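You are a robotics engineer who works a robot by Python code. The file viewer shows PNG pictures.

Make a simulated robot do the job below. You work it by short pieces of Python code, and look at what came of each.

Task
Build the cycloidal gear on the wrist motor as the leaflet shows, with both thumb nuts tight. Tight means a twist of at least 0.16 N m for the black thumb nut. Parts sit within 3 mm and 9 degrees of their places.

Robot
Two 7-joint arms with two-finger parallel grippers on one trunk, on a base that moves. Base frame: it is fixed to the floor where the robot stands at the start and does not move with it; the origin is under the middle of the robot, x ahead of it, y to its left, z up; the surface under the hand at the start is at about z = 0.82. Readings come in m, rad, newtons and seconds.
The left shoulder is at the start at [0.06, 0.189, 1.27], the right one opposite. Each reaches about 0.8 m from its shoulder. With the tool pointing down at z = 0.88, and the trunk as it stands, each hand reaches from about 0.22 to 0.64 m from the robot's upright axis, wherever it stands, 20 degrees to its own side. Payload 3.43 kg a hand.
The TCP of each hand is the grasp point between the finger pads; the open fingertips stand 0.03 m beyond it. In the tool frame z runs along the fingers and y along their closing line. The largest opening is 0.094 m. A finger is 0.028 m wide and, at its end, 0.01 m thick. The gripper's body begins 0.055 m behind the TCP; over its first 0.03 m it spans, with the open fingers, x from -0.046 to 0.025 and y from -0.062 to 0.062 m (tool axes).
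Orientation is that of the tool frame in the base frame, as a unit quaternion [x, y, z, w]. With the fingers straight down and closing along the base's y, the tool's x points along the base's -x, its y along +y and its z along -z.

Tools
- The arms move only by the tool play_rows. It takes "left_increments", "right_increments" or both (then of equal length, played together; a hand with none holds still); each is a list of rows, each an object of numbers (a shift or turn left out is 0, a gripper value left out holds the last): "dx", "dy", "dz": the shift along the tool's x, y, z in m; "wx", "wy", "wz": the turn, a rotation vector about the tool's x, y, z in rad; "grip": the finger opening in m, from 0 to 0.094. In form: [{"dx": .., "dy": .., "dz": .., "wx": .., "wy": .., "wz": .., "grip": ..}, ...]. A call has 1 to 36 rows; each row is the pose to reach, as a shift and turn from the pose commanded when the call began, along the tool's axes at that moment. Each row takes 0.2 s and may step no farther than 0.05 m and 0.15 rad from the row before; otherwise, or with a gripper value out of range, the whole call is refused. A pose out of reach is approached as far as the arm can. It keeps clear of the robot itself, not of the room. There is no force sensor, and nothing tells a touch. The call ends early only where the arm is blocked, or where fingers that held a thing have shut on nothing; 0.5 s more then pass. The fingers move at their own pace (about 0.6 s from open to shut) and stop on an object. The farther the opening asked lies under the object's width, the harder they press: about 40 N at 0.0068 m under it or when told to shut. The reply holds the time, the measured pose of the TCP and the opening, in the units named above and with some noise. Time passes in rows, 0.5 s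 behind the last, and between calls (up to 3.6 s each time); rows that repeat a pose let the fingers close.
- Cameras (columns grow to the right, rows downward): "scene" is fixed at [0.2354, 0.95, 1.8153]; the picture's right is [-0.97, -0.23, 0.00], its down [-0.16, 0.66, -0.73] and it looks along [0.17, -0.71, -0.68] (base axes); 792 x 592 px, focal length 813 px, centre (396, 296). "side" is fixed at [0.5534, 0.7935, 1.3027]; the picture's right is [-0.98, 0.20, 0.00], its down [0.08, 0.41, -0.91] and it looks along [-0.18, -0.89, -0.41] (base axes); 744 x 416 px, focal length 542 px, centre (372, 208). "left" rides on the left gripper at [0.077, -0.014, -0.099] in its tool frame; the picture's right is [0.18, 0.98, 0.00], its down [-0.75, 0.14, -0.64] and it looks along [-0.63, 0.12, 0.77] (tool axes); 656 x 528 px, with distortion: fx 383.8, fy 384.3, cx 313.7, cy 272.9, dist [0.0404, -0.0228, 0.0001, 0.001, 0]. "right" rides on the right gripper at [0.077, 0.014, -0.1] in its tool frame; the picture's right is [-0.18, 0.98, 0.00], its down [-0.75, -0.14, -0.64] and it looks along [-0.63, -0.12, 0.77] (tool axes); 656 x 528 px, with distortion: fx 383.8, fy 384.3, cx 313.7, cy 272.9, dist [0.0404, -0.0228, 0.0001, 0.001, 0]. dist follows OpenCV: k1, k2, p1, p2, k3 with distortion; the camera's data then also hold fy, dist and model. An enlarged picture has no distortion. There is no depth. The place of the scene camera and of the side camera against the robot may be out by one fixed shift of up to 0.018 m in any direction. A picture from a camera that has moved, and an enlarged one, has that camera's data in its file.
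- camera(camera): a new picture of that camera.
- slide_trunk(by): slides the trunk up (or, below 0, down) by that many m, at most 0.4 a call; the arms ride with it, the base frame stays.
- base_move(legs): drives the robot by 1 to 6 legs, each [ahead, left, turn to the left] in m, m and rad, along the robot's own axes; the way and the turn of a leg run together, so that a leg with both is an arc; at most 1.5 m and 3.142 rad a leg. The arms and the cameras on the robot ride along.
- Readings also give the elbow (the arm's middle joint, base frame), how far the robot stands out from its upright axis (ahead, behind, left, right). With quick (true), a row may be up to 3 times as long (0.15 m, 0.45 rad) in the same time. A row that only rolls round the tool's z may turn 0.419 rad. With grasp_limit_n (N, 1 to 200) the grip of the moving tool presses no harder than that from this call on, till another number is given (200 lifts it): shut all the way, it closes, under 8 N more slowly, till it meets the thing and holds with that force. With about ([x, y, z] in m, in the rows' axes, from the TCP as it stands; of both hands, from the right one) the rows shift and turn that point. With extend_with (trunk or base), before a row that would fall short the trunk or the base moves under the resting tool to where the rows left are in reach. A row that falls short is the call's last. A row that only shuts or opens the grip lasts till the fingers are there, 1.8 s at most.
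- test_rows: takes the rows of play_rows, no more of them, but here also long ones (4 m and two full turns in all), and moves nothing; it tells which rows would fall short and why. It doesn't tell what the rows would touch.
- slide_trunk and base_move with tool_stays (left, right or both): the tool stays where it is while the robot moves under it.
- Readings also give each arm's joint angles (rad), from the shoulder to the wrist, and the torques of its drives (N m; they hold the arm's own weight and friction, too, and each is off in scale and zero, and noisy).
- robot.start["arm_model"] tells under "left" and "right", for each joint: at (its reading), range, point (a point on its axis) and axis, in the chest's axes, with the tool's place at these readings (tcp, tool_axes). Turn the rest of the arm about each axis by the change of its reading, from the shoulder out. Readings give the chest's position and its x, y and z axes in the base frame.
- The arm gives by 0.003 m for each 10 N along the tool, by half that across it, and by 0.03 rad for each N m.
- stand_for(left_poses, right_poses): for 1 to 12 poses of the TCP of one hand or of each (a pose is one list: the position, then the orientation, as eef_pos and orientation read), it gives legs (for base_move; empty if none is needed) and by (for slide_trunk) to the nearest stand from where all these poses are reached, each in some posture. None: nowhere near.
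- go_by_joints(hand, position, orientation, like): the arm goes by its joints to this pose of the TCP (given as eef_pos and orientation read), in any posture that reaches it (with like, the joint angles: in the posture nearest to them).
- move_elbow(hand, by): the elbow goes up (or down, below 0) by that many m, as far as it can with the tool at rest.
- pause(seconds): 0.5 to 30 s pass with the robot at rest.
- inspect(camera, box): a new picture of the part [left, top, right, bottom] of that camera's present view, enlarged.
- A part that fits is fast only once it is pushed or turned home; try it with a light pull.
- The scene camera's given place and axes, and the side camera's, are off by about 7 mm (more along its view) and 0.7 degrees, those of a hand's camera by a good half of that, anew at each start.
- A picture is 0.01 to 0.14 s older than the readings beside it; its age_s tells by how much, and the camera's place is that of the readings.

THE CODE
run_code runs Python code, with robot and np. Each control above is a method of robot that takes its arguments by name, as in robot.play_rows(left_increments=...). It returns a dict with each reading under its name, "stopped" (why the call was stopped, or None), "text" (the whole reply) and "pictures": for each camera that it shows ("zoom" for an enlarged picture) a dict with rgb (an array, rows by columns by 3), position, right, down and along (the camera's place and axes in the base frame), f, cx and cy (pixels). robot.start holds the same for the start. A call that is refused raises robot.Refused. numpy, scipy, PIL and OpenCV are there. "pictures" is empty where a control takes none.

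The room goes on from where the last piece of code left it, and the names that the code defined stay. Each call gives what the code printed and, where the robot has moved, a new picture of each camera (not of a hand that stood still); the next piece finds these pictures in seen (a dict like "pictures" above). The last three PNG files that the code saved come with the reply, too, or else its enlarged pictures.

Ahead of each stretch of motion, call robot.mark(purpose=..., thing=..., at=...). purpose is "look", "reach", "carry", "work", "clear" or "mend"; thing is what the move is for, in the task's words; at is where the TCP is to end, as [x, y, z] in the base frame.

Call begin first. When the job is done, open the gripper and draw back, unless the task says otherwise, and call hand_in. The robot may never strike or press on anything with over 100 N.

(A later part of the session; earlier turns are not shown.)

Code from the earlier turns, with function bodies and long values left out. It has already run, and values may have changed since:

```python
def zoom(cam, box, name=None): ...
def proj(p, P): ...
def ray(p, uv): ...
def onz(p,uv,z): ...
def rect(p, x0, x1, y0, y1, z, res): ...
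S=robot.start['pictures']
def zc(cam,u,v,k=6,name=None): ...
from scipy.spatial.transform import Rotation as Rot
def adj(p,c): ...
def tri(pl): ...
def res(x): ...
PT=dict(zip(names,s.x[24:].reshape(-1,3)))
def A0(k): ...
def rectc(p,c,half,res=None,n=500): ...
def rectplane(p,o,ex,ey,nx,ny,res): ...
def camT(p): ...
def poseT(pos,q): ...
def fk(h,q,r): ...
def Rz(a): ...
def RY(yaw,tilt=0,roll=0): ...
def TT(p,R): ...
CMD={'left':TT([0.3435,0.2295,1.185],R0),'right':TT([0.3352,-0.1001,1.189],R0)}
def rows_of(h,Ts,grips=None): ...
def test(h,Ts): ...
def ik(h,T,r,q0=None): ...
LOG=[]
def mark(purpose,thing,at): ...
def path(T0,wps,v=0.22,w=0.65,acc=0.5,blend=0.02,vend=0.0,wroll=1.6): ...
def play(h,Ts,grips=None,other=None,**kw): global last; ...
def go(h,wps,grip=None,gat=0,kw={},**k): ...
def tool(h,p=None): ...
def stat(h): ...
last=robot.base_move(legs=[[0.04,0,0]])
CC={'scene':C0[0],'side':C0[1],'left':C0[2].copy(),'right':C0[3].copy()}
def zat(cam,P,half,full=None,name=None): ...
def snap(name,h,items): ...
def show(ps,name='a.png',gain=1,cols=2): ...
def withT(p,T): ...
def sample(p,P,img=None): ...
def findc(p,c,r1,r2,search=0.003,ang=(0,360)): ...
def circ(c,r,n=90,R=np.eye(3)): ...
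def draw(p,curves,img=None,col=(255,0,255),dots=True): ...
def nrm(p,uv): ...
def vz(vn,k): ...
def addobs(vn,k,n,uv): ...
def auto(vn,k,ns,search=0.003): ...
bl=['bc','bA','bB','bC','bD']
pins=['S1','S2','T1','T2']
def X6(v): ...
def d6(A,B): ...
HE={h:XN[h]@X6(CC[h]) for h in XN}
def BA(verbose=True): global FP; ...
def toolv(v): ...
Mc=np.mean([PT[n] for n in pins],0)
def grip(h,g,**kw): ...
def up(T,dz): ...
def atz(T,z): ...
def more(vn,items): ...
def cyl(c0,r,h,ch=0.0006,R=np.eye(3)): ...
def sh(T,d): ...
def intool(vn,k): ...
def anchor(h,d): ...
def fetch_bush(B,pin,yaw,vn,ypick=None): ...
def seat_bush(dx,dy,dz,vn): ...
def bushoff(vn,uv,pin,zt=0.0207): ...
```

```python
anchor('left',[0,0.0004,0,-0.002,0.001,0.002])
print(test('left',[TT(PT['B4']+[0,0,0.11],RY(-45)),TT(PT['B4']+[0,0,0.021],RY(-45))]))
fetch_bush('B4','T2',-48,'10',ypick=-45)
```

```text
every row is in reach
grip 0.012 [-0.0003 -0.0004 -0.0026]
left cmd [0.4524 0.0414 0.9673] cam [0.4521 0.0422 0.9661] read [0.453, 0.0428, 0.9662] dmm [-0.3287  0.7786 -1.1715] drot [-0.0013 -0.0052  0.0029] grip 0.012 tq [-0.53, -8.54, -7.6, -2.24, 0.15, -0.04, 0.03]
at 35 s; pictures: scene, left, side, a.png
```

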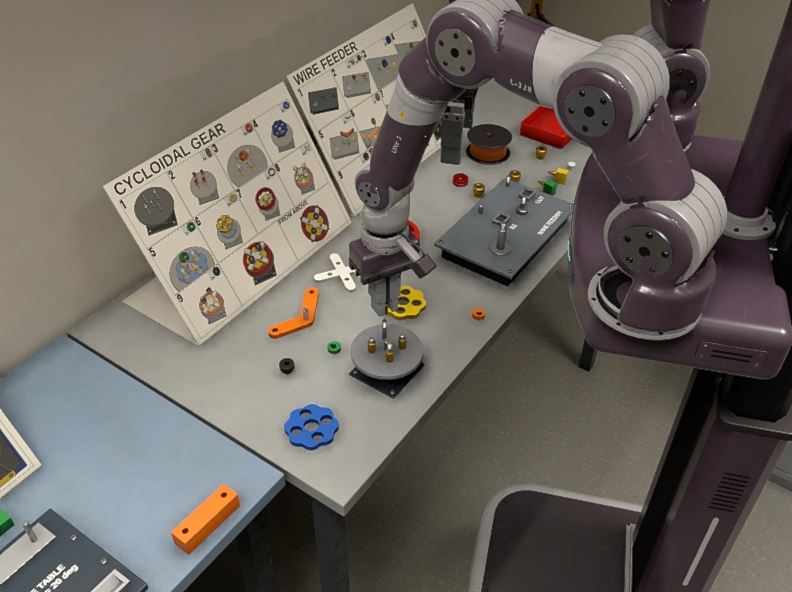

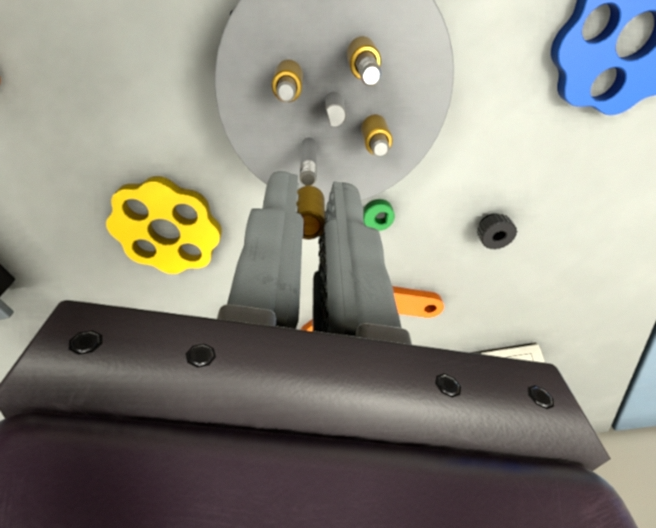

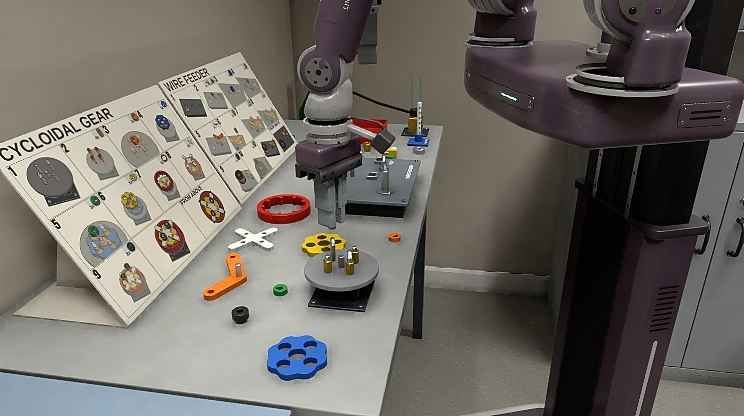

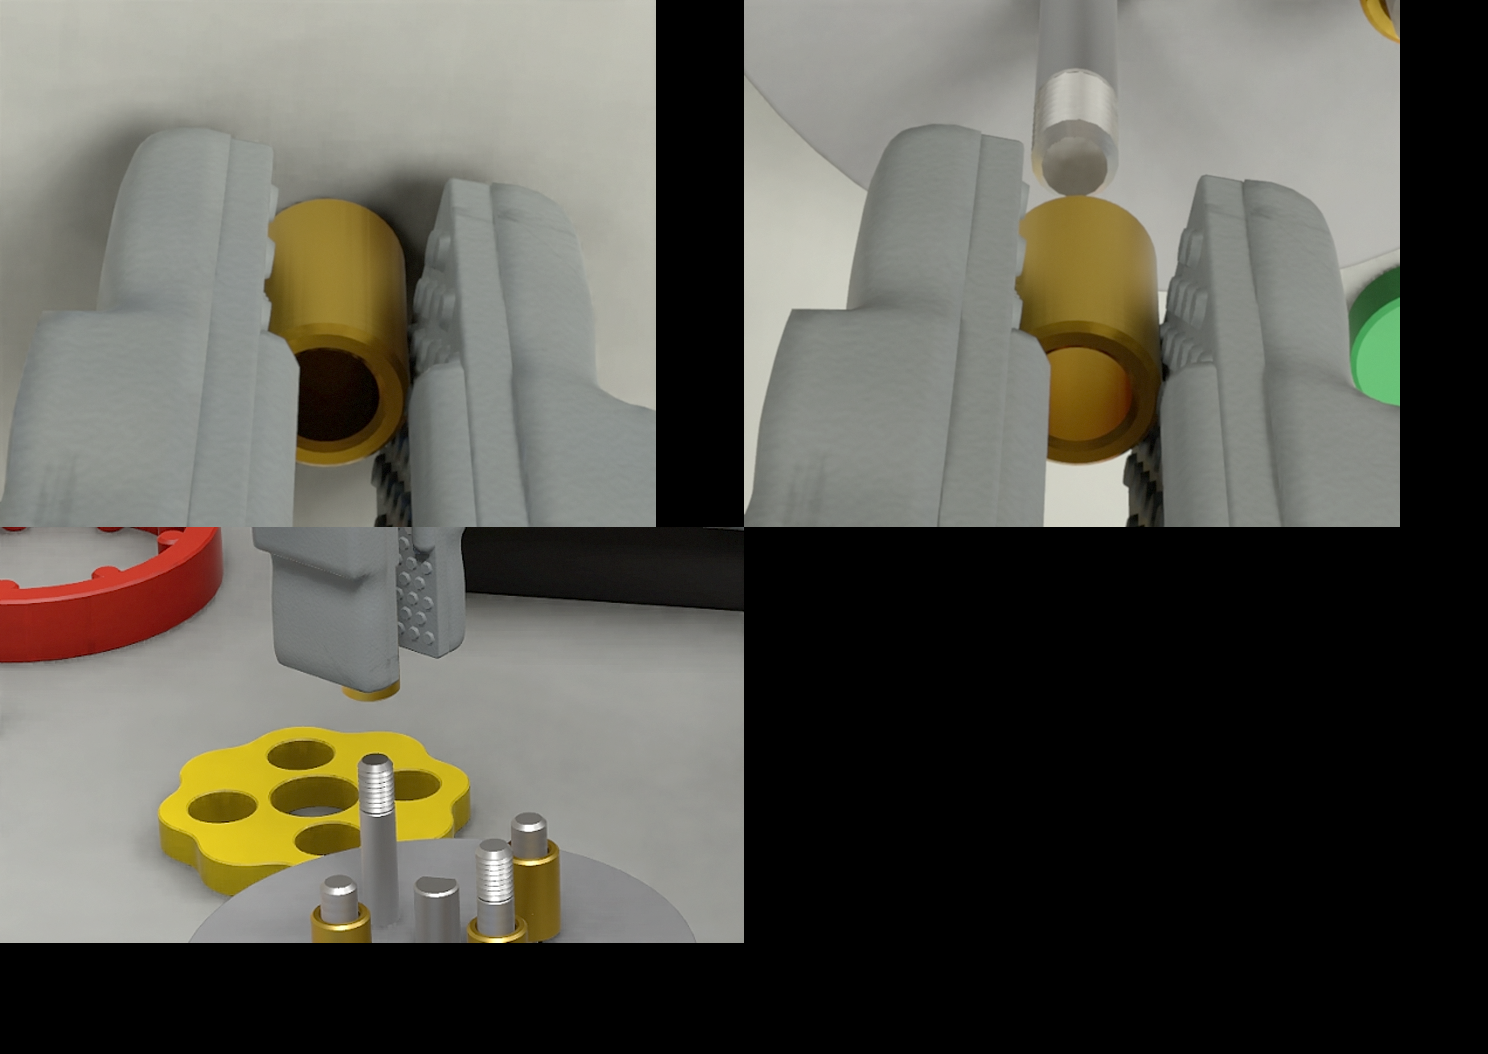

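```python
more('L10',{'m':(Mc+[-0.003,0.003,0.03],0.035),'bl':(PT['bA'],0.03),'y':(PT['yc'],0.045),'n':(PT['nut'],0.025),'g':(PT['green'],0.02),'sh':(Mc+[0,0,0.015],0.013)})
addobs('L10','b','T2',(1074.5-744,166))
ims=[auto('L10','m',['S1','S2','T1']),auto('L10','bl',['bA']),auto('L10','y',['yc','yB','yC','yD'])]
BA()
bushoff('10',(1080-744,394),'T2',0.0188)
```

```text
L10 S1 [ 0.0281 -0.2078]
L10 S2 [-0.0922 -0.2277]
L10 T1 [-0.031  -0.2767]
L10 bA [-0.4736 -0.4335]
L10 yc [0.0423 0.3003]
L10 yB [0.0339 0.2039]
L10 yC [-0.0321  0.3475]
L10 yD [0.0625 0.3823]
rms 0.6355596159559972 FP [0.0136 0.0007]
('C0', 'T1') [-0.0719  3.5885]
('C0', 'orange') [ 0.2676 -3.2622]
('S0', 'sc1') [-1.4377 -2.3151]
('right', 'fing', -1, 1) [-0.2527 -2.3206]
left [ 0.0775 -0.013  -0.1031] [ 0.0021  0.0023 -0.0033  0.0004  0.0042 -0.0078]
right [ 0.0808  0.0117 -0.1064] [-0.0027  0.0017 -0.007  -0.0004 -0.0047 -0.0034]
[-0.0005  0.0011 -0.0005 -0.0017 -0.0053  0.0019]
[0.4523 0.0425 0.9479] [-0.0001  0.0002  0.0188] [-0.0002  0.0012  0.0387]
at 35 s; pictures: a.png
```

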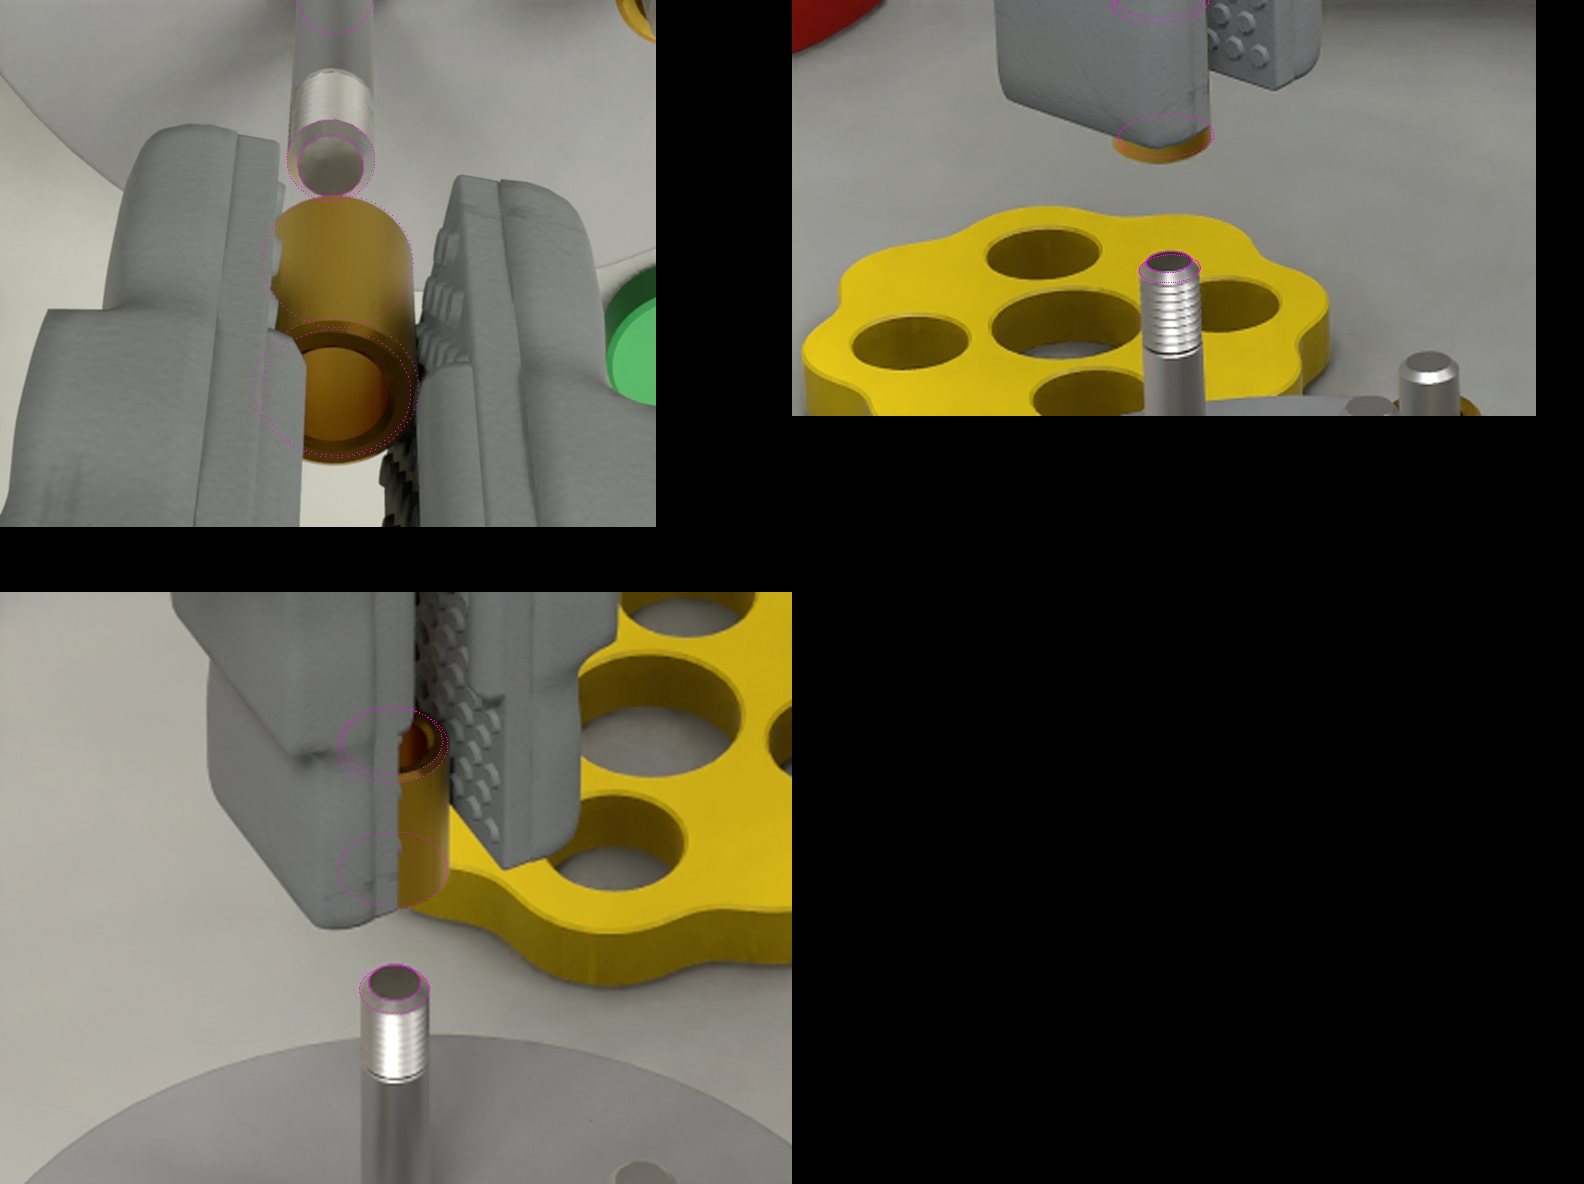

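```python
seat_bush(0.0,-0.0011,0.0596,'L11')
more('L11',{'m':(Mc+[-0.003,0.003,0.03],0.035),'sh':(Mc+[0,0,0.015],0.013),'y':(PT['yc'],0.045)})
Mc=np.mean([PT[n] for n in pins],0);Mc[2]=PT['S1'][2]-0.0285
print(Mc,np.degrees(np.arctan2(*(PT['S2']-PT['S1'])[1::-1])))
def gridimg(p,c,half,n=520,cs=()):
    im=rectc(p,c,half,n=n).copy()
    for cv in cs:
        u=((c[1]+half-cv[:,1])/(2*half)*n);v=((c[0]+half-cv[:,0])/(2*half)*n)
        for a,b in zip(np.round(u).astype(int),np.round(v).astype(int)):
            if 0<=a<n and 0<=b<n: im[b,a]=(255,0,255)
    return im
c=Mc+[0,0,0.019]
ims=[gridimg(vz(v,'sh'),c,0.008,cs=[circ(c,0.0045),circ(c,0.00005)]) for v in('L6','L7','L10')]
g=findc(vz('L6','g'),PT['green'],0.0104,0.0111);g2=findc(vz('L7','g'),PT['green'],0.0104,0.0111);g3=findc(vz('L10','g'),PT['green'],0.0104,0.0111);print(g,g2,g3)
o=findc(vz('R0','right_o'),PT['orange'],0.0104,0.0111);print(o)
ims+=[gridimg(vz(v,k),c,0.013,cs=[circ(c,0.0108),circ(c,0.00005)]) for v,k,c in(('L6','g',g),('L10','g',g3),('R0','right_o',o))]
show(ims,'b.png',1.2,3)
```

```text
left cmd [0.4524 0.0403 0.9077] cam [0.4523 0.0412 0.908 ] read [0.4516, 0.0416, 0.9081] dmm [-0.1001  0.9063  0.3147] drot [-0.001  -0.0013  0.0007] grip 0.012 tq [-0.82, -9.48, -6.8, -1.8, 0.05, -0.12, 0.05]
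[0.4427 0.0638 0.8688] 23.419377387534063
[0.5401 0.0392 0.8284] [0.5403 0.0391 0.8284] [0.5396 0.0395 0.8284]
[ 0.3186 -0.0991  0.8283]
at 37 s; pictures: scene, left, side, a.png, b.png
```

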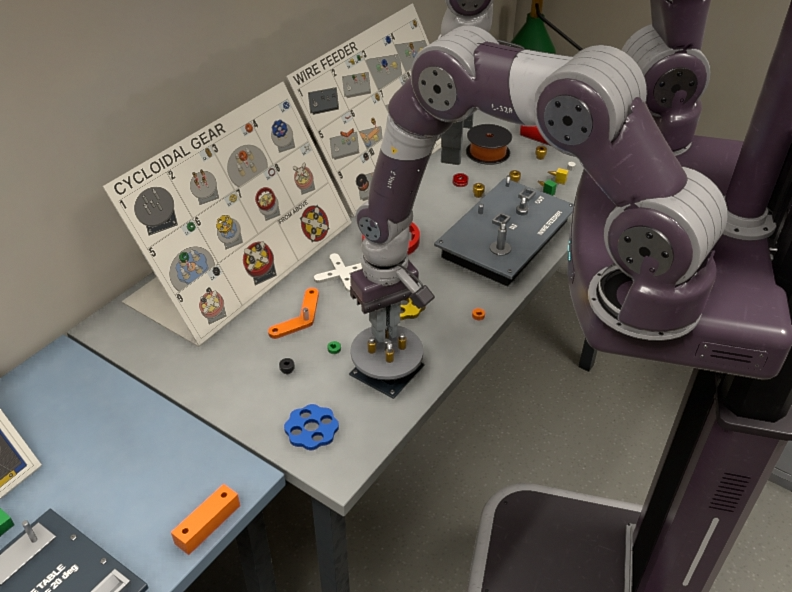

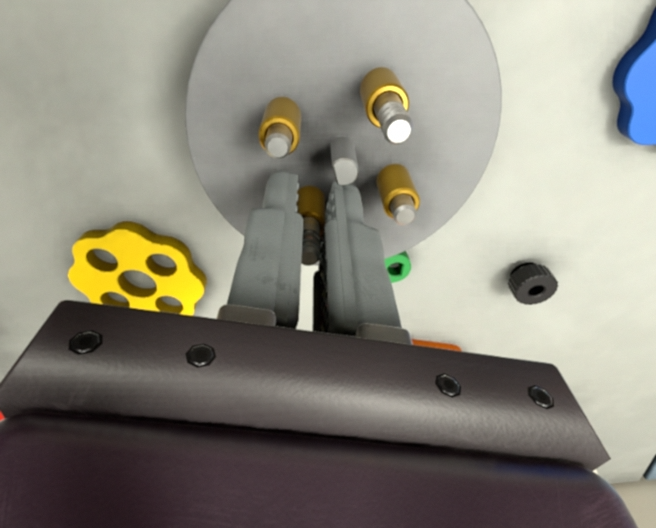

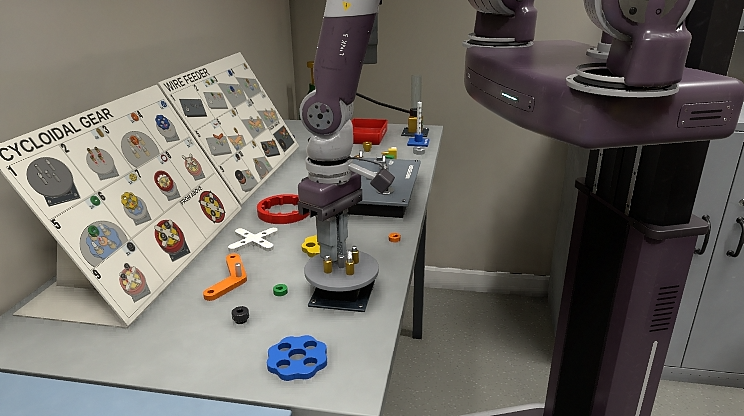

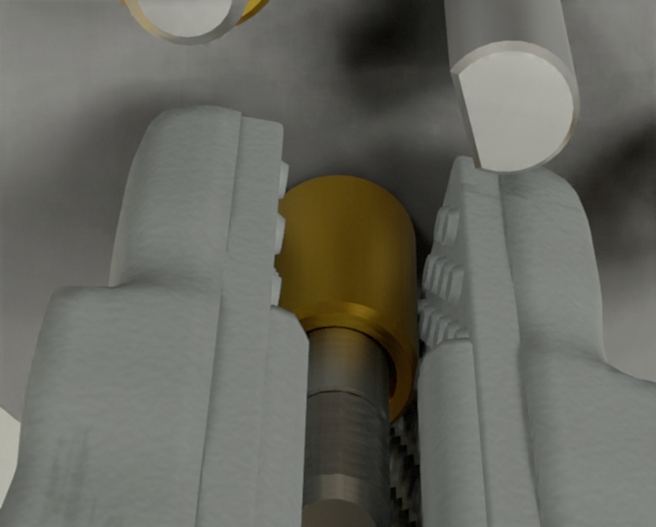

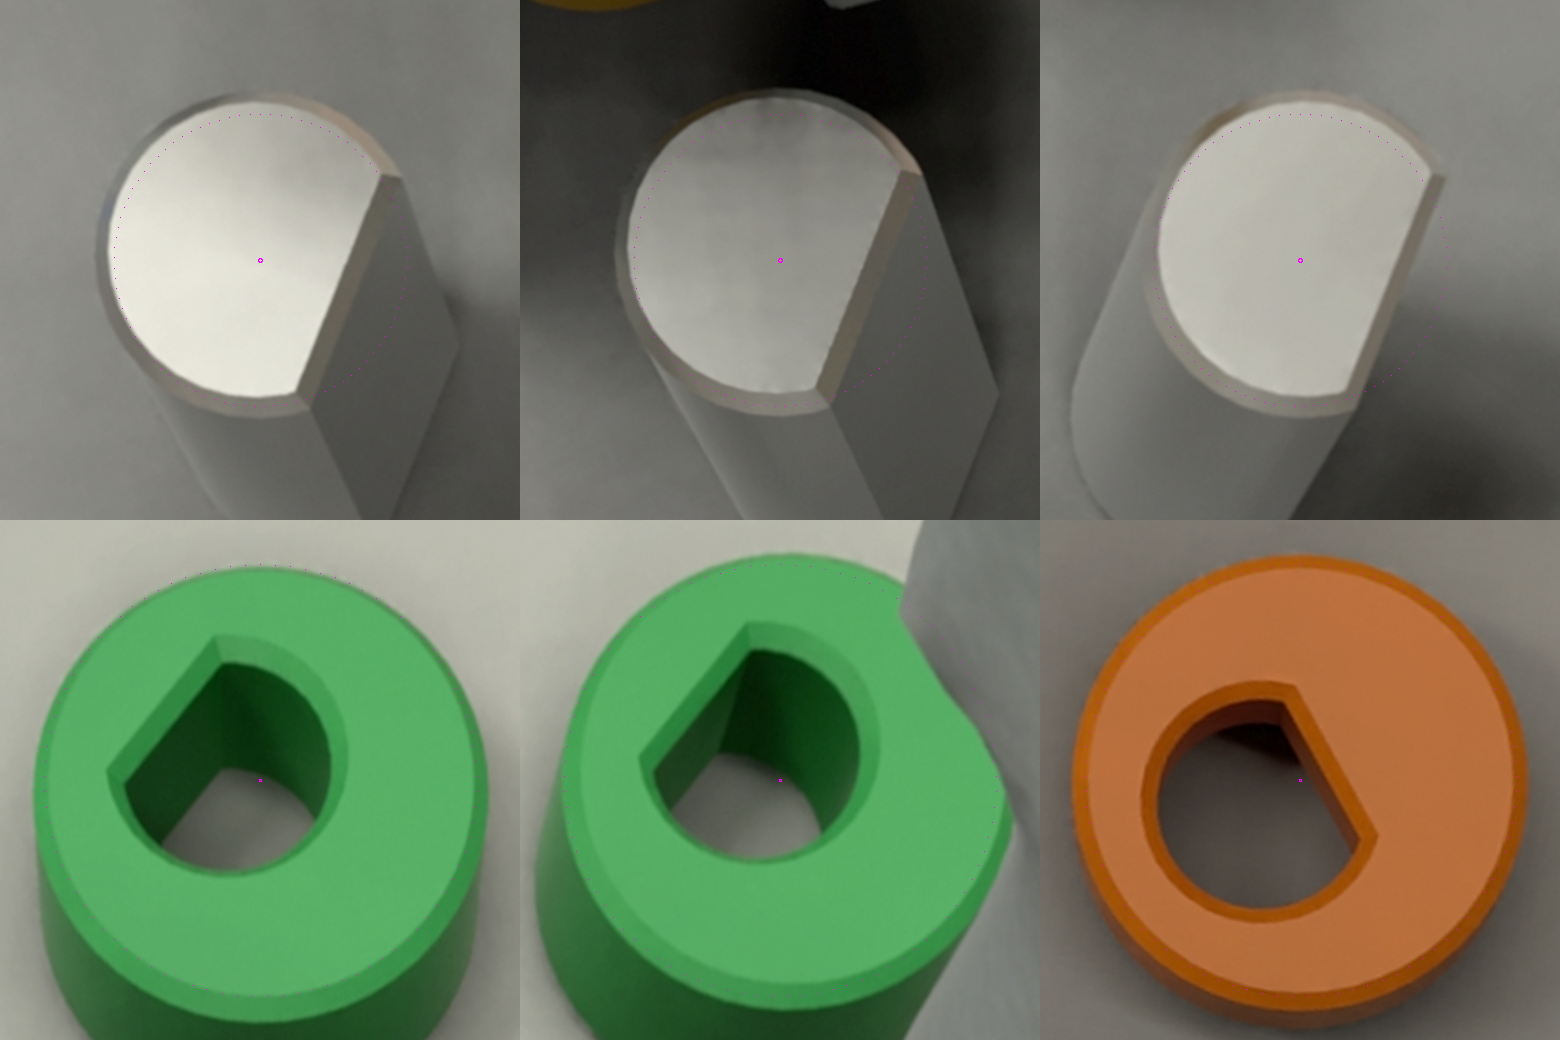

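```python
ZT=0.8196;FLAT=-111.58;ECC=0.0022
def dirv(a): return np.array([np.cos(np.radians(a)),np.sin(np.radians(a)),0])
def fingerpts(g):
    P=[]
    for s in np.r_[np.arange(0,0.03,0.0007)]:
        t=np.interp(s,[0,0.008,0.021,0.023,0.04],[0.0105,0.0125,0.0125,0.017,0.018])
        ys=np.linspace(g/2,g/2+t,14)
        if s==0: P+=[(x,y,0.03) for x in np.linspace(-0.014,0.014,41) for y in ys]
        else: P+=[(x,y,0.03-s) for x in(-0.014,0.014) for y in ys]+[(x,y,0.03-s) for x in np.linspace(-0.014,0.014,29) for y in(ys[0],ys[-1])]
    P=np.array(P);return np.vstack([P,P*[1,-1,1]])
def clear(T,F):
    W=F@T[:3,:3].T+T[:3,3];out=[]
    for n in pins:
        r=np.linalg.norm(W[:,:2]-PT[n][:2],axis=1);dz=W[:,2]-PT[n][2]
        d=np.maximum(np.maximum(r-0.004,dz),(r-0.003+dz)/1.414)
        d2=np.maximum(r-0.0065,W[:,2]-Mc[2]-0.0203)
        out.append(min(d.min(),d2.min()))
    return np.array(out)
def campose(c,yaw,tilt,off,zedge):
    """low finger corner lies 'off' beyond the cam's centre along the lean; the pad's lower edge crosses the cam's centre line at zedge"""
    R=RY(yaw,tilt);edge=np.array([-0.014+off/np.cos(np.radians(tilt)),0,0.03])
    return TT(np.array([c[0],c[1],zedge])-R@edge,R)
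print(RY(0,30))
Fc=fingerpts(0.0223);Fo=fingerpts(0.0256)
oc=Mc+ECC*dirv(FLAT)
for tilt in (0,20,25,30,35,40,45):
    best=[]
    for yaw in range(-108,-25,3):
        for off in (0.001,0.002,0.003,0.004) if tilt else (0.014,):
            lo,hi=0.018,0.042
            for _ in range(8):
                m=(lo+hi)/2;T=campose(oc,yaw,tilt,off,Mc[2]+m)
                if clear(T,Fc).min()>0.0006 and clear(T,Fo).min()>0.0003:hi=m
                else:lo=m
            best.append((round(hi*1000,1),yaw,off))
    print(tilt,sorted(best)[:7])
```

```text
[[-0.866  0.    -0.5  ]
 [ 0.     1.     0.   ]
 [ 0.5    0.    -0.866]]
0 [(29.2, -96, 0.014), (29.2, -93, 0.014), (29.2, -90, 0.014), (29.2, -87, 0.014), (29.2, -84, 0.014), (29.2, -81, 0.014), (29.2, -78, 0.014)]
20 [(28.3, -84, 0.001), (29.2, -63, 0.001), (29.2, -60, 0.001), (29.2, -57, 0.001), (29.3, -63, 0.002), (29.3, -63, 0.004), (29.4, -81, 0.001)]
25 [(28.4, -84, 0.001), (29.2, -57, 0.001), (29.2, -54, 0.001), (29.3, -63, 0.001), (29.3, -60, 0.001), (29.5, -81, 0.001), (29.5, -63, 0.002)]
30 [(27.1, -87, 0.001), (28.0, -51, 0.001), (28.3, -90, 0.001), (28.3, -90, 0.002), (28.6, -84, 0.001), (28.6, -54, 0.001), (28.8, -48, 0.001)]
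35 [(25.6, -90, 0.001), (26.2, -48, 0.001), (26.4, -93, 0.001), (26.4, -93, 0.002), (26.8, -45, 0.001), (26.9, -96, 0.002), (26.9, -96, 0.003)]
40 [(24.3, -96, 0.001), (24.5, -42, 0.001), (24.8, -93, 0.001), (25.1, -45, 0.001), (25.1, -39, 0.001), (25.1, -39, 0.002), (25.2, -99, 0.001)]
45 [(24.9, -42, 0.001), (24.9, -39, 0.001), (25.8, -36, 0.001), (25.9, -45, 0.001), (26.4, -33, 0.001), (26.5, -93, 0.001), (26.7, -90, 0.001)]
at 37 s; pictures: none, as the robot has not moved
```

```python
show([zoom('scene',[440,100,600,220]),zoom('side',[280,110,400,180])],'a.png',1.2)
show([zoom('scene',[0,250,260,450]),zoom('scene',[0,430,200,592])],'b.png',1.2)
show([zoom('scene',[340,250,792,592]),robot.camera(camera='right')['pictures']['right']],'c.png',1.5)
```

```text
at 37 s; pictures: a.png, b.png, c.png
```

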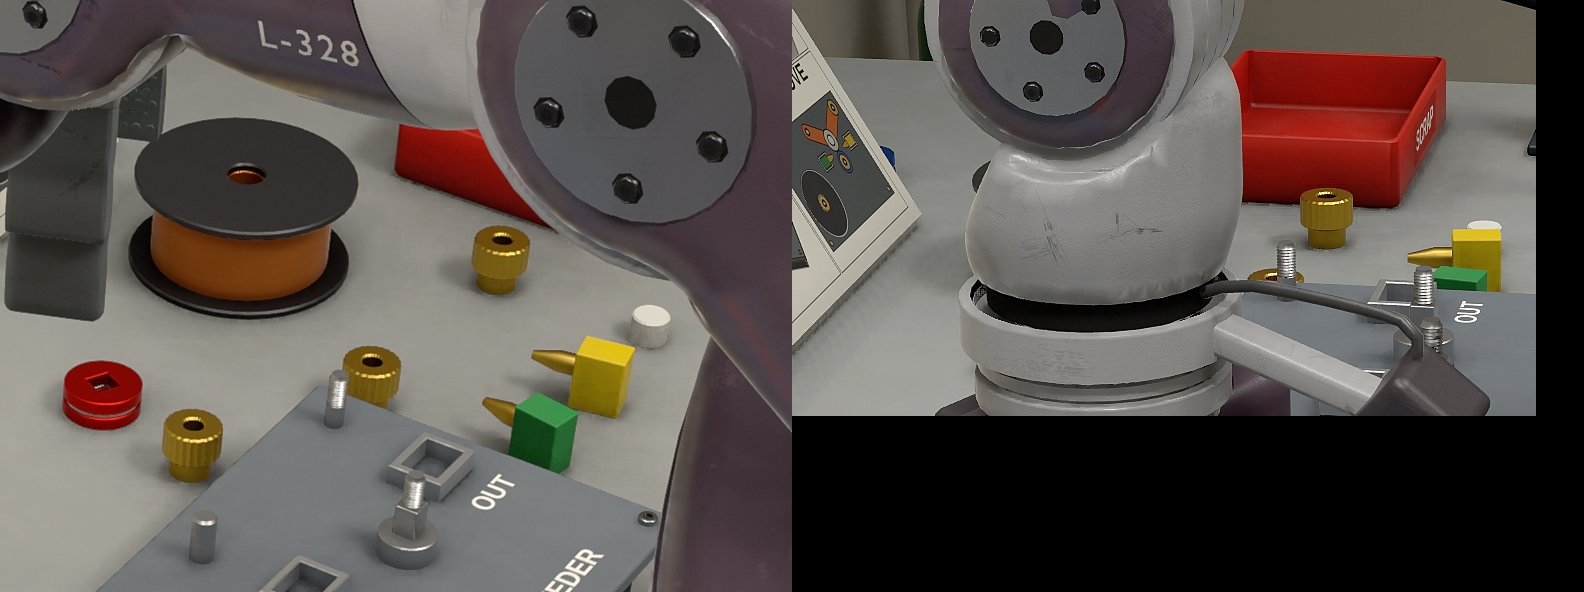

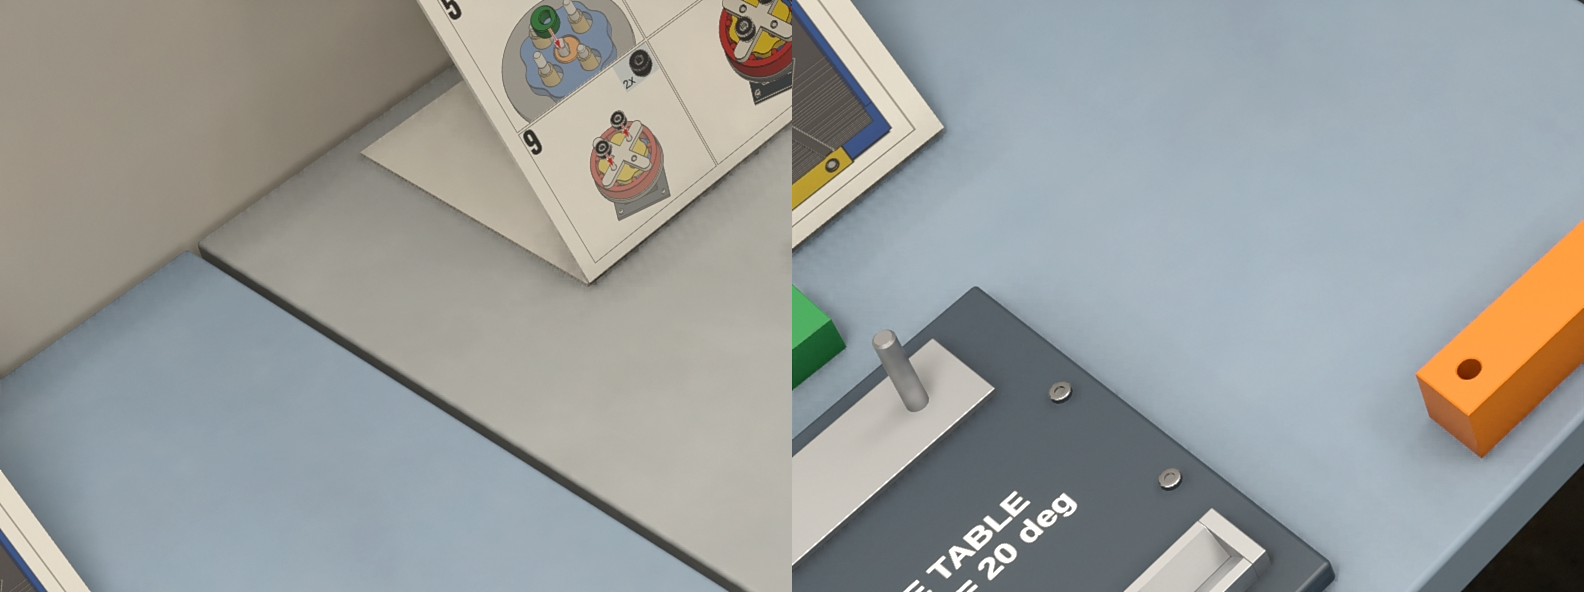

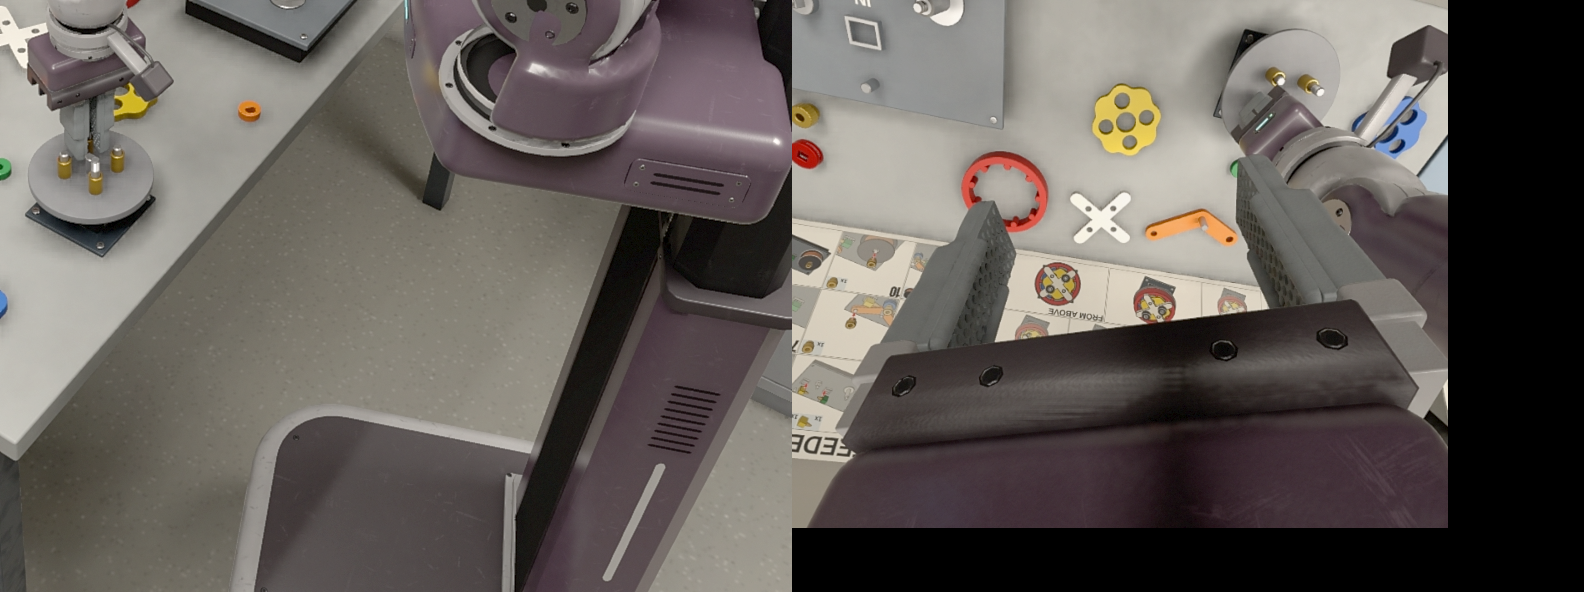

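```python
print(onz(vz('L1','full'),(613,350),0.82),onz(vz('L1','full'),(341,182),0.82),onz(vz('C0','full'),(283,474),0.82),onz(vz('C0','full'),(68,336),0.82))
e1=dirv(68.4);e2=dirv(-21.6);o=np.array([0.54,0.31,0.82])
G=np.array([o+a*e1+b*e2 for a in np.linspace(0.2,0.85,10) for b in np.linspace(0.02,0.4,6)])
def visfrac(T):
    p=withT(S['left'],T@HE['left']);uv=proj(p,G);ok=(uv[:,0]>0)&(uv[:,0]<656)&(uv[:,1]>0)&(uv[:,1]<292+0.128*uv[:,0])&~((uv[:,0]>215)&(uv[:,0]<410)&(uv[:,1]>165))
    return ok.mean()
out=[]
for pos in ([0.52,0.3,1.12],[0.55,0.35,1.15]):
    for yaw in (-20,0,20,45):
        for tilt in (0,-15,-30):
            for roll in (0,-20,-35):
                T=TT(pos,RY(yaw,tilt,roll));v=visfrac(T)
                if v>0.7:
                    q,e=ik('left',T,last);out.append((round(v,2),pos,yaw,tilt,roll,round(e,2),q))
for o_ in sorted(out,key=lambda t:-t[0]):print(o_)
```

```text
[0.7647 0.8711 0.82  ] [0.5303 0.2964 0.82  ] [0.5396 0.2969 0.82  ] [0.9872 0.1165 0.82  ]
(np.float64(0.83), [0.52, 0.3, 1.12], -20, -30, -35, np.float64(0.0), array([ 0.1035,  0.0751,  0.8341,  1.804 , -2.2452,  0.4452,  1.8818]))
(np.float64(0.77), [0.52, 0.3, 1.12], -20, 0, -20, np.float64(0.0), array([ 0.1183,  0.531 ,  0.15  ,  1.8104, -0.5999,  0.5707,  0.0292]))
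(np.float64(0.77), [0.55, 0.35, 1.15], 0, -30, 0, np.float64(0.0), array([ 0.4386,  0.43  ,  0.2154,  1.8306,  0.8731,  0.2814, -1.239 ]))
(np.float64(0.75), [0.52, 0.3, 1.12], -20, -15, -20, np.float64(0.0), array([ 0.1818,  0.3857,  0.2783,  1.9322, -0.875 ,  0.2252,  0.3429]))
(np.float64(0.75), [0.55, 0.35, 1.15], -20, 0, -20, np.float64(0.0), array([ 0.2241,  0.5856,  0.1011,  1.6341, -0.4729,  0.6816, -0.2238]))
(np.float64(0.75), [0.55, 0.35, 1.15], 0, -30, -20, np.float64(0.0), array([ 0.257 ,  0.3485,  0.3396,  1.8421, -1.4597,  0.2139,  1.23  ]))
(np.float64(0.75), [0.55, 0.35, 1.15], 0, -30, -35, np.float64(0.0), array([ 0.1235,  0.3825,  0.3887,  1.8065, -1.6178,  0.5457,  1.5007]))
(np.float64(0.73), [0.55, 0.35, 1.15], -20, -15, -20, np.float64(0.0), array([ 0.2925,  0.4578,  0.18  ,  1.7903, -0.4136,  0.3242, -0.228 ]))
(np.float64(0.73), [0.55, 0.35, 1.15], -20, -15, -35, np.float64(0.0), array([ 0.1807,  0.4193,  0.2663,  1.8485, -1.4092,  0.4034,  0.8373]))
(np.float64(0.73), [0.55, 0.35, 1.15], -20, -30, -20, np.float64(0.0), array([ 0.3699,  0.3884,  0.2416,  1.928 , -0.9863, -0.0631,  0.3775]))
(np.float64(0.73), [0.55, 0.35, 1.15], -20, -30, -35, np.float64(0.0), array([ 0.2409,  0.0873,  0.8064,  1.6483, -2.0975,  0.2914,  1.5958]))
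(np.float64(0.72), [0.52, 0.3, 1.12], -20, -15, -35, np.float64(0.0), array([ 0.0513,  0.3305,  0.4402,  1.9062, -1.6159,  0.462 ,  1.1871]))
(np.float64(0.72), [0.52, 0.3, 1.12], -20, -30, -20, np.float64(0.0), array([ 0.2562,  0.2891,  0.411 ,  2.023 ,  0.0671, -0.2023, -0.5809]))
(np.float64(0.72), [0.52, 0.3, 1.12], 0, -30, 0, np.float64(0.0), array([ 0.3419,  0.219 ,  0.5525,  1.8391,  1.3823,  0.172 , -1.6785]))
(np.float64(0.72), [0.52, 0.3, 1.12], 0, -30, -20, np.float64(0.0), array([ 0.1319,  0.1775,  0.6381,  1.8312, -1.7961,  0.288 ,  1.6866]))
(np.float64(0.72), [0.52, 0.3, 1.12], 45, -30, -35, np.float64(24.21), array([-0.0441,  0.881 , -0.215 ,  1.9006, -0.9504,  0.9599,  1.698 ]))
at 37 s; pictures: none, as the robot has not moved
```

```python
print([l[2]['right_eef_pos'] for l in LOG[-6:]],last['right_orientation'],last['chest position'])
CMD['right']=TT(np.mean([l[2]['right_eef_pos'] for l in LOG[-10:]],0),Rot.from_quat([l[2]['right_orientation'] for l in LOG[-10:]]).mean().as_matrix())
OFL=-61.6;YPL=-42
ypick=YPL+(OFL-FLAT)
hov=campose(PT['orange'],ypick,40,0.001,PT['orange'][2]+0.025)
TR=path(CMD['right'],[hov],v=0.18)
look=TT([0.52,0.30,1.12],RY(-20,0,-20))
TL=path(CMD['left'],[atz(CMD['left'],0.975),look],blend=0.03)
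print(len(TR),len(TL),test('left',TL))
mark('clear','brass bush',look[:3,3])
grip('left',0.019)
mark('look','second black thumb nut',look[:3,3])
play('left',TL)
print(test('right',TR))
print(ik('right',hov,last))
```

```text
[[0.3759, -0.0989, 1.1883], [0.3749, -0.0997, 1.1891], [0.3754, -0.0999, 1.1889], [0.3748, -0.1007, 1.1902], [0.3751, -0.1011, 1.1901], [0.3747, -0.1008, 1.1903]] [-0.001, 1.0, 0.0, -0.001] [0.0412, -0.0014, 1.2683]
11 12 every row is in reach
every row is in reach
(array([-0.2929,  1.2994,  0.0748,  1.6784,  0.1395,  0.7857,  0.0191]), np.float64(0.0006027215988486087))
at 41 s; pictures: scene, left, side
```

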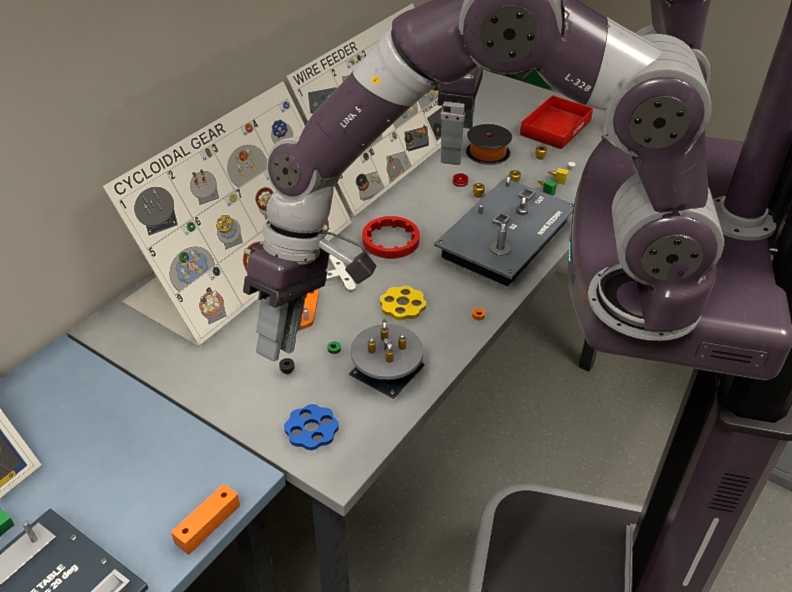

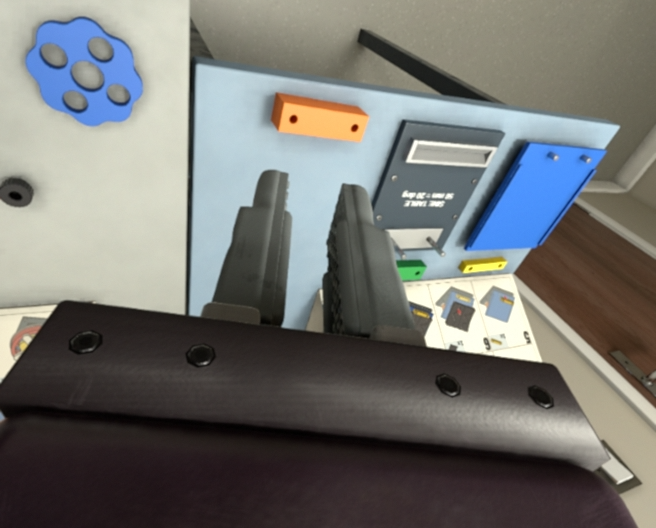

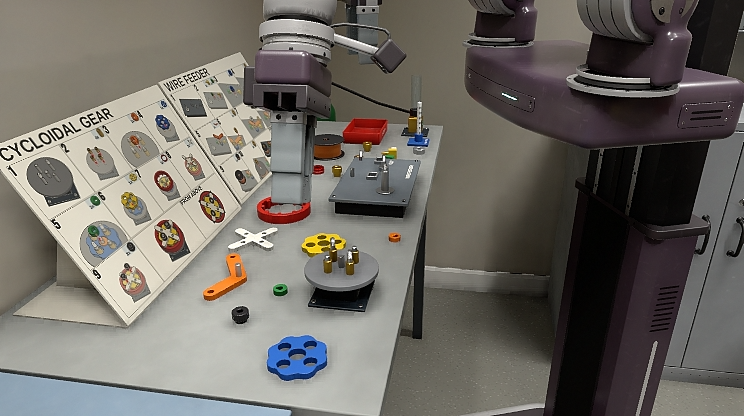

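```python
show([zoom('left',[360,90,630,300])],'a.png',1.3)
show([zoom('scene',[420,50,560,170]),zoom('scene',[540,80,660,200])],'b.png',1.3)
show([zoom('scene',[280,0,460,140]),zoom('scene',[310,100,470,225])],'c.png',1.0)
```

```text
at 41 s; pictures: a.png, b.png, c.png
```

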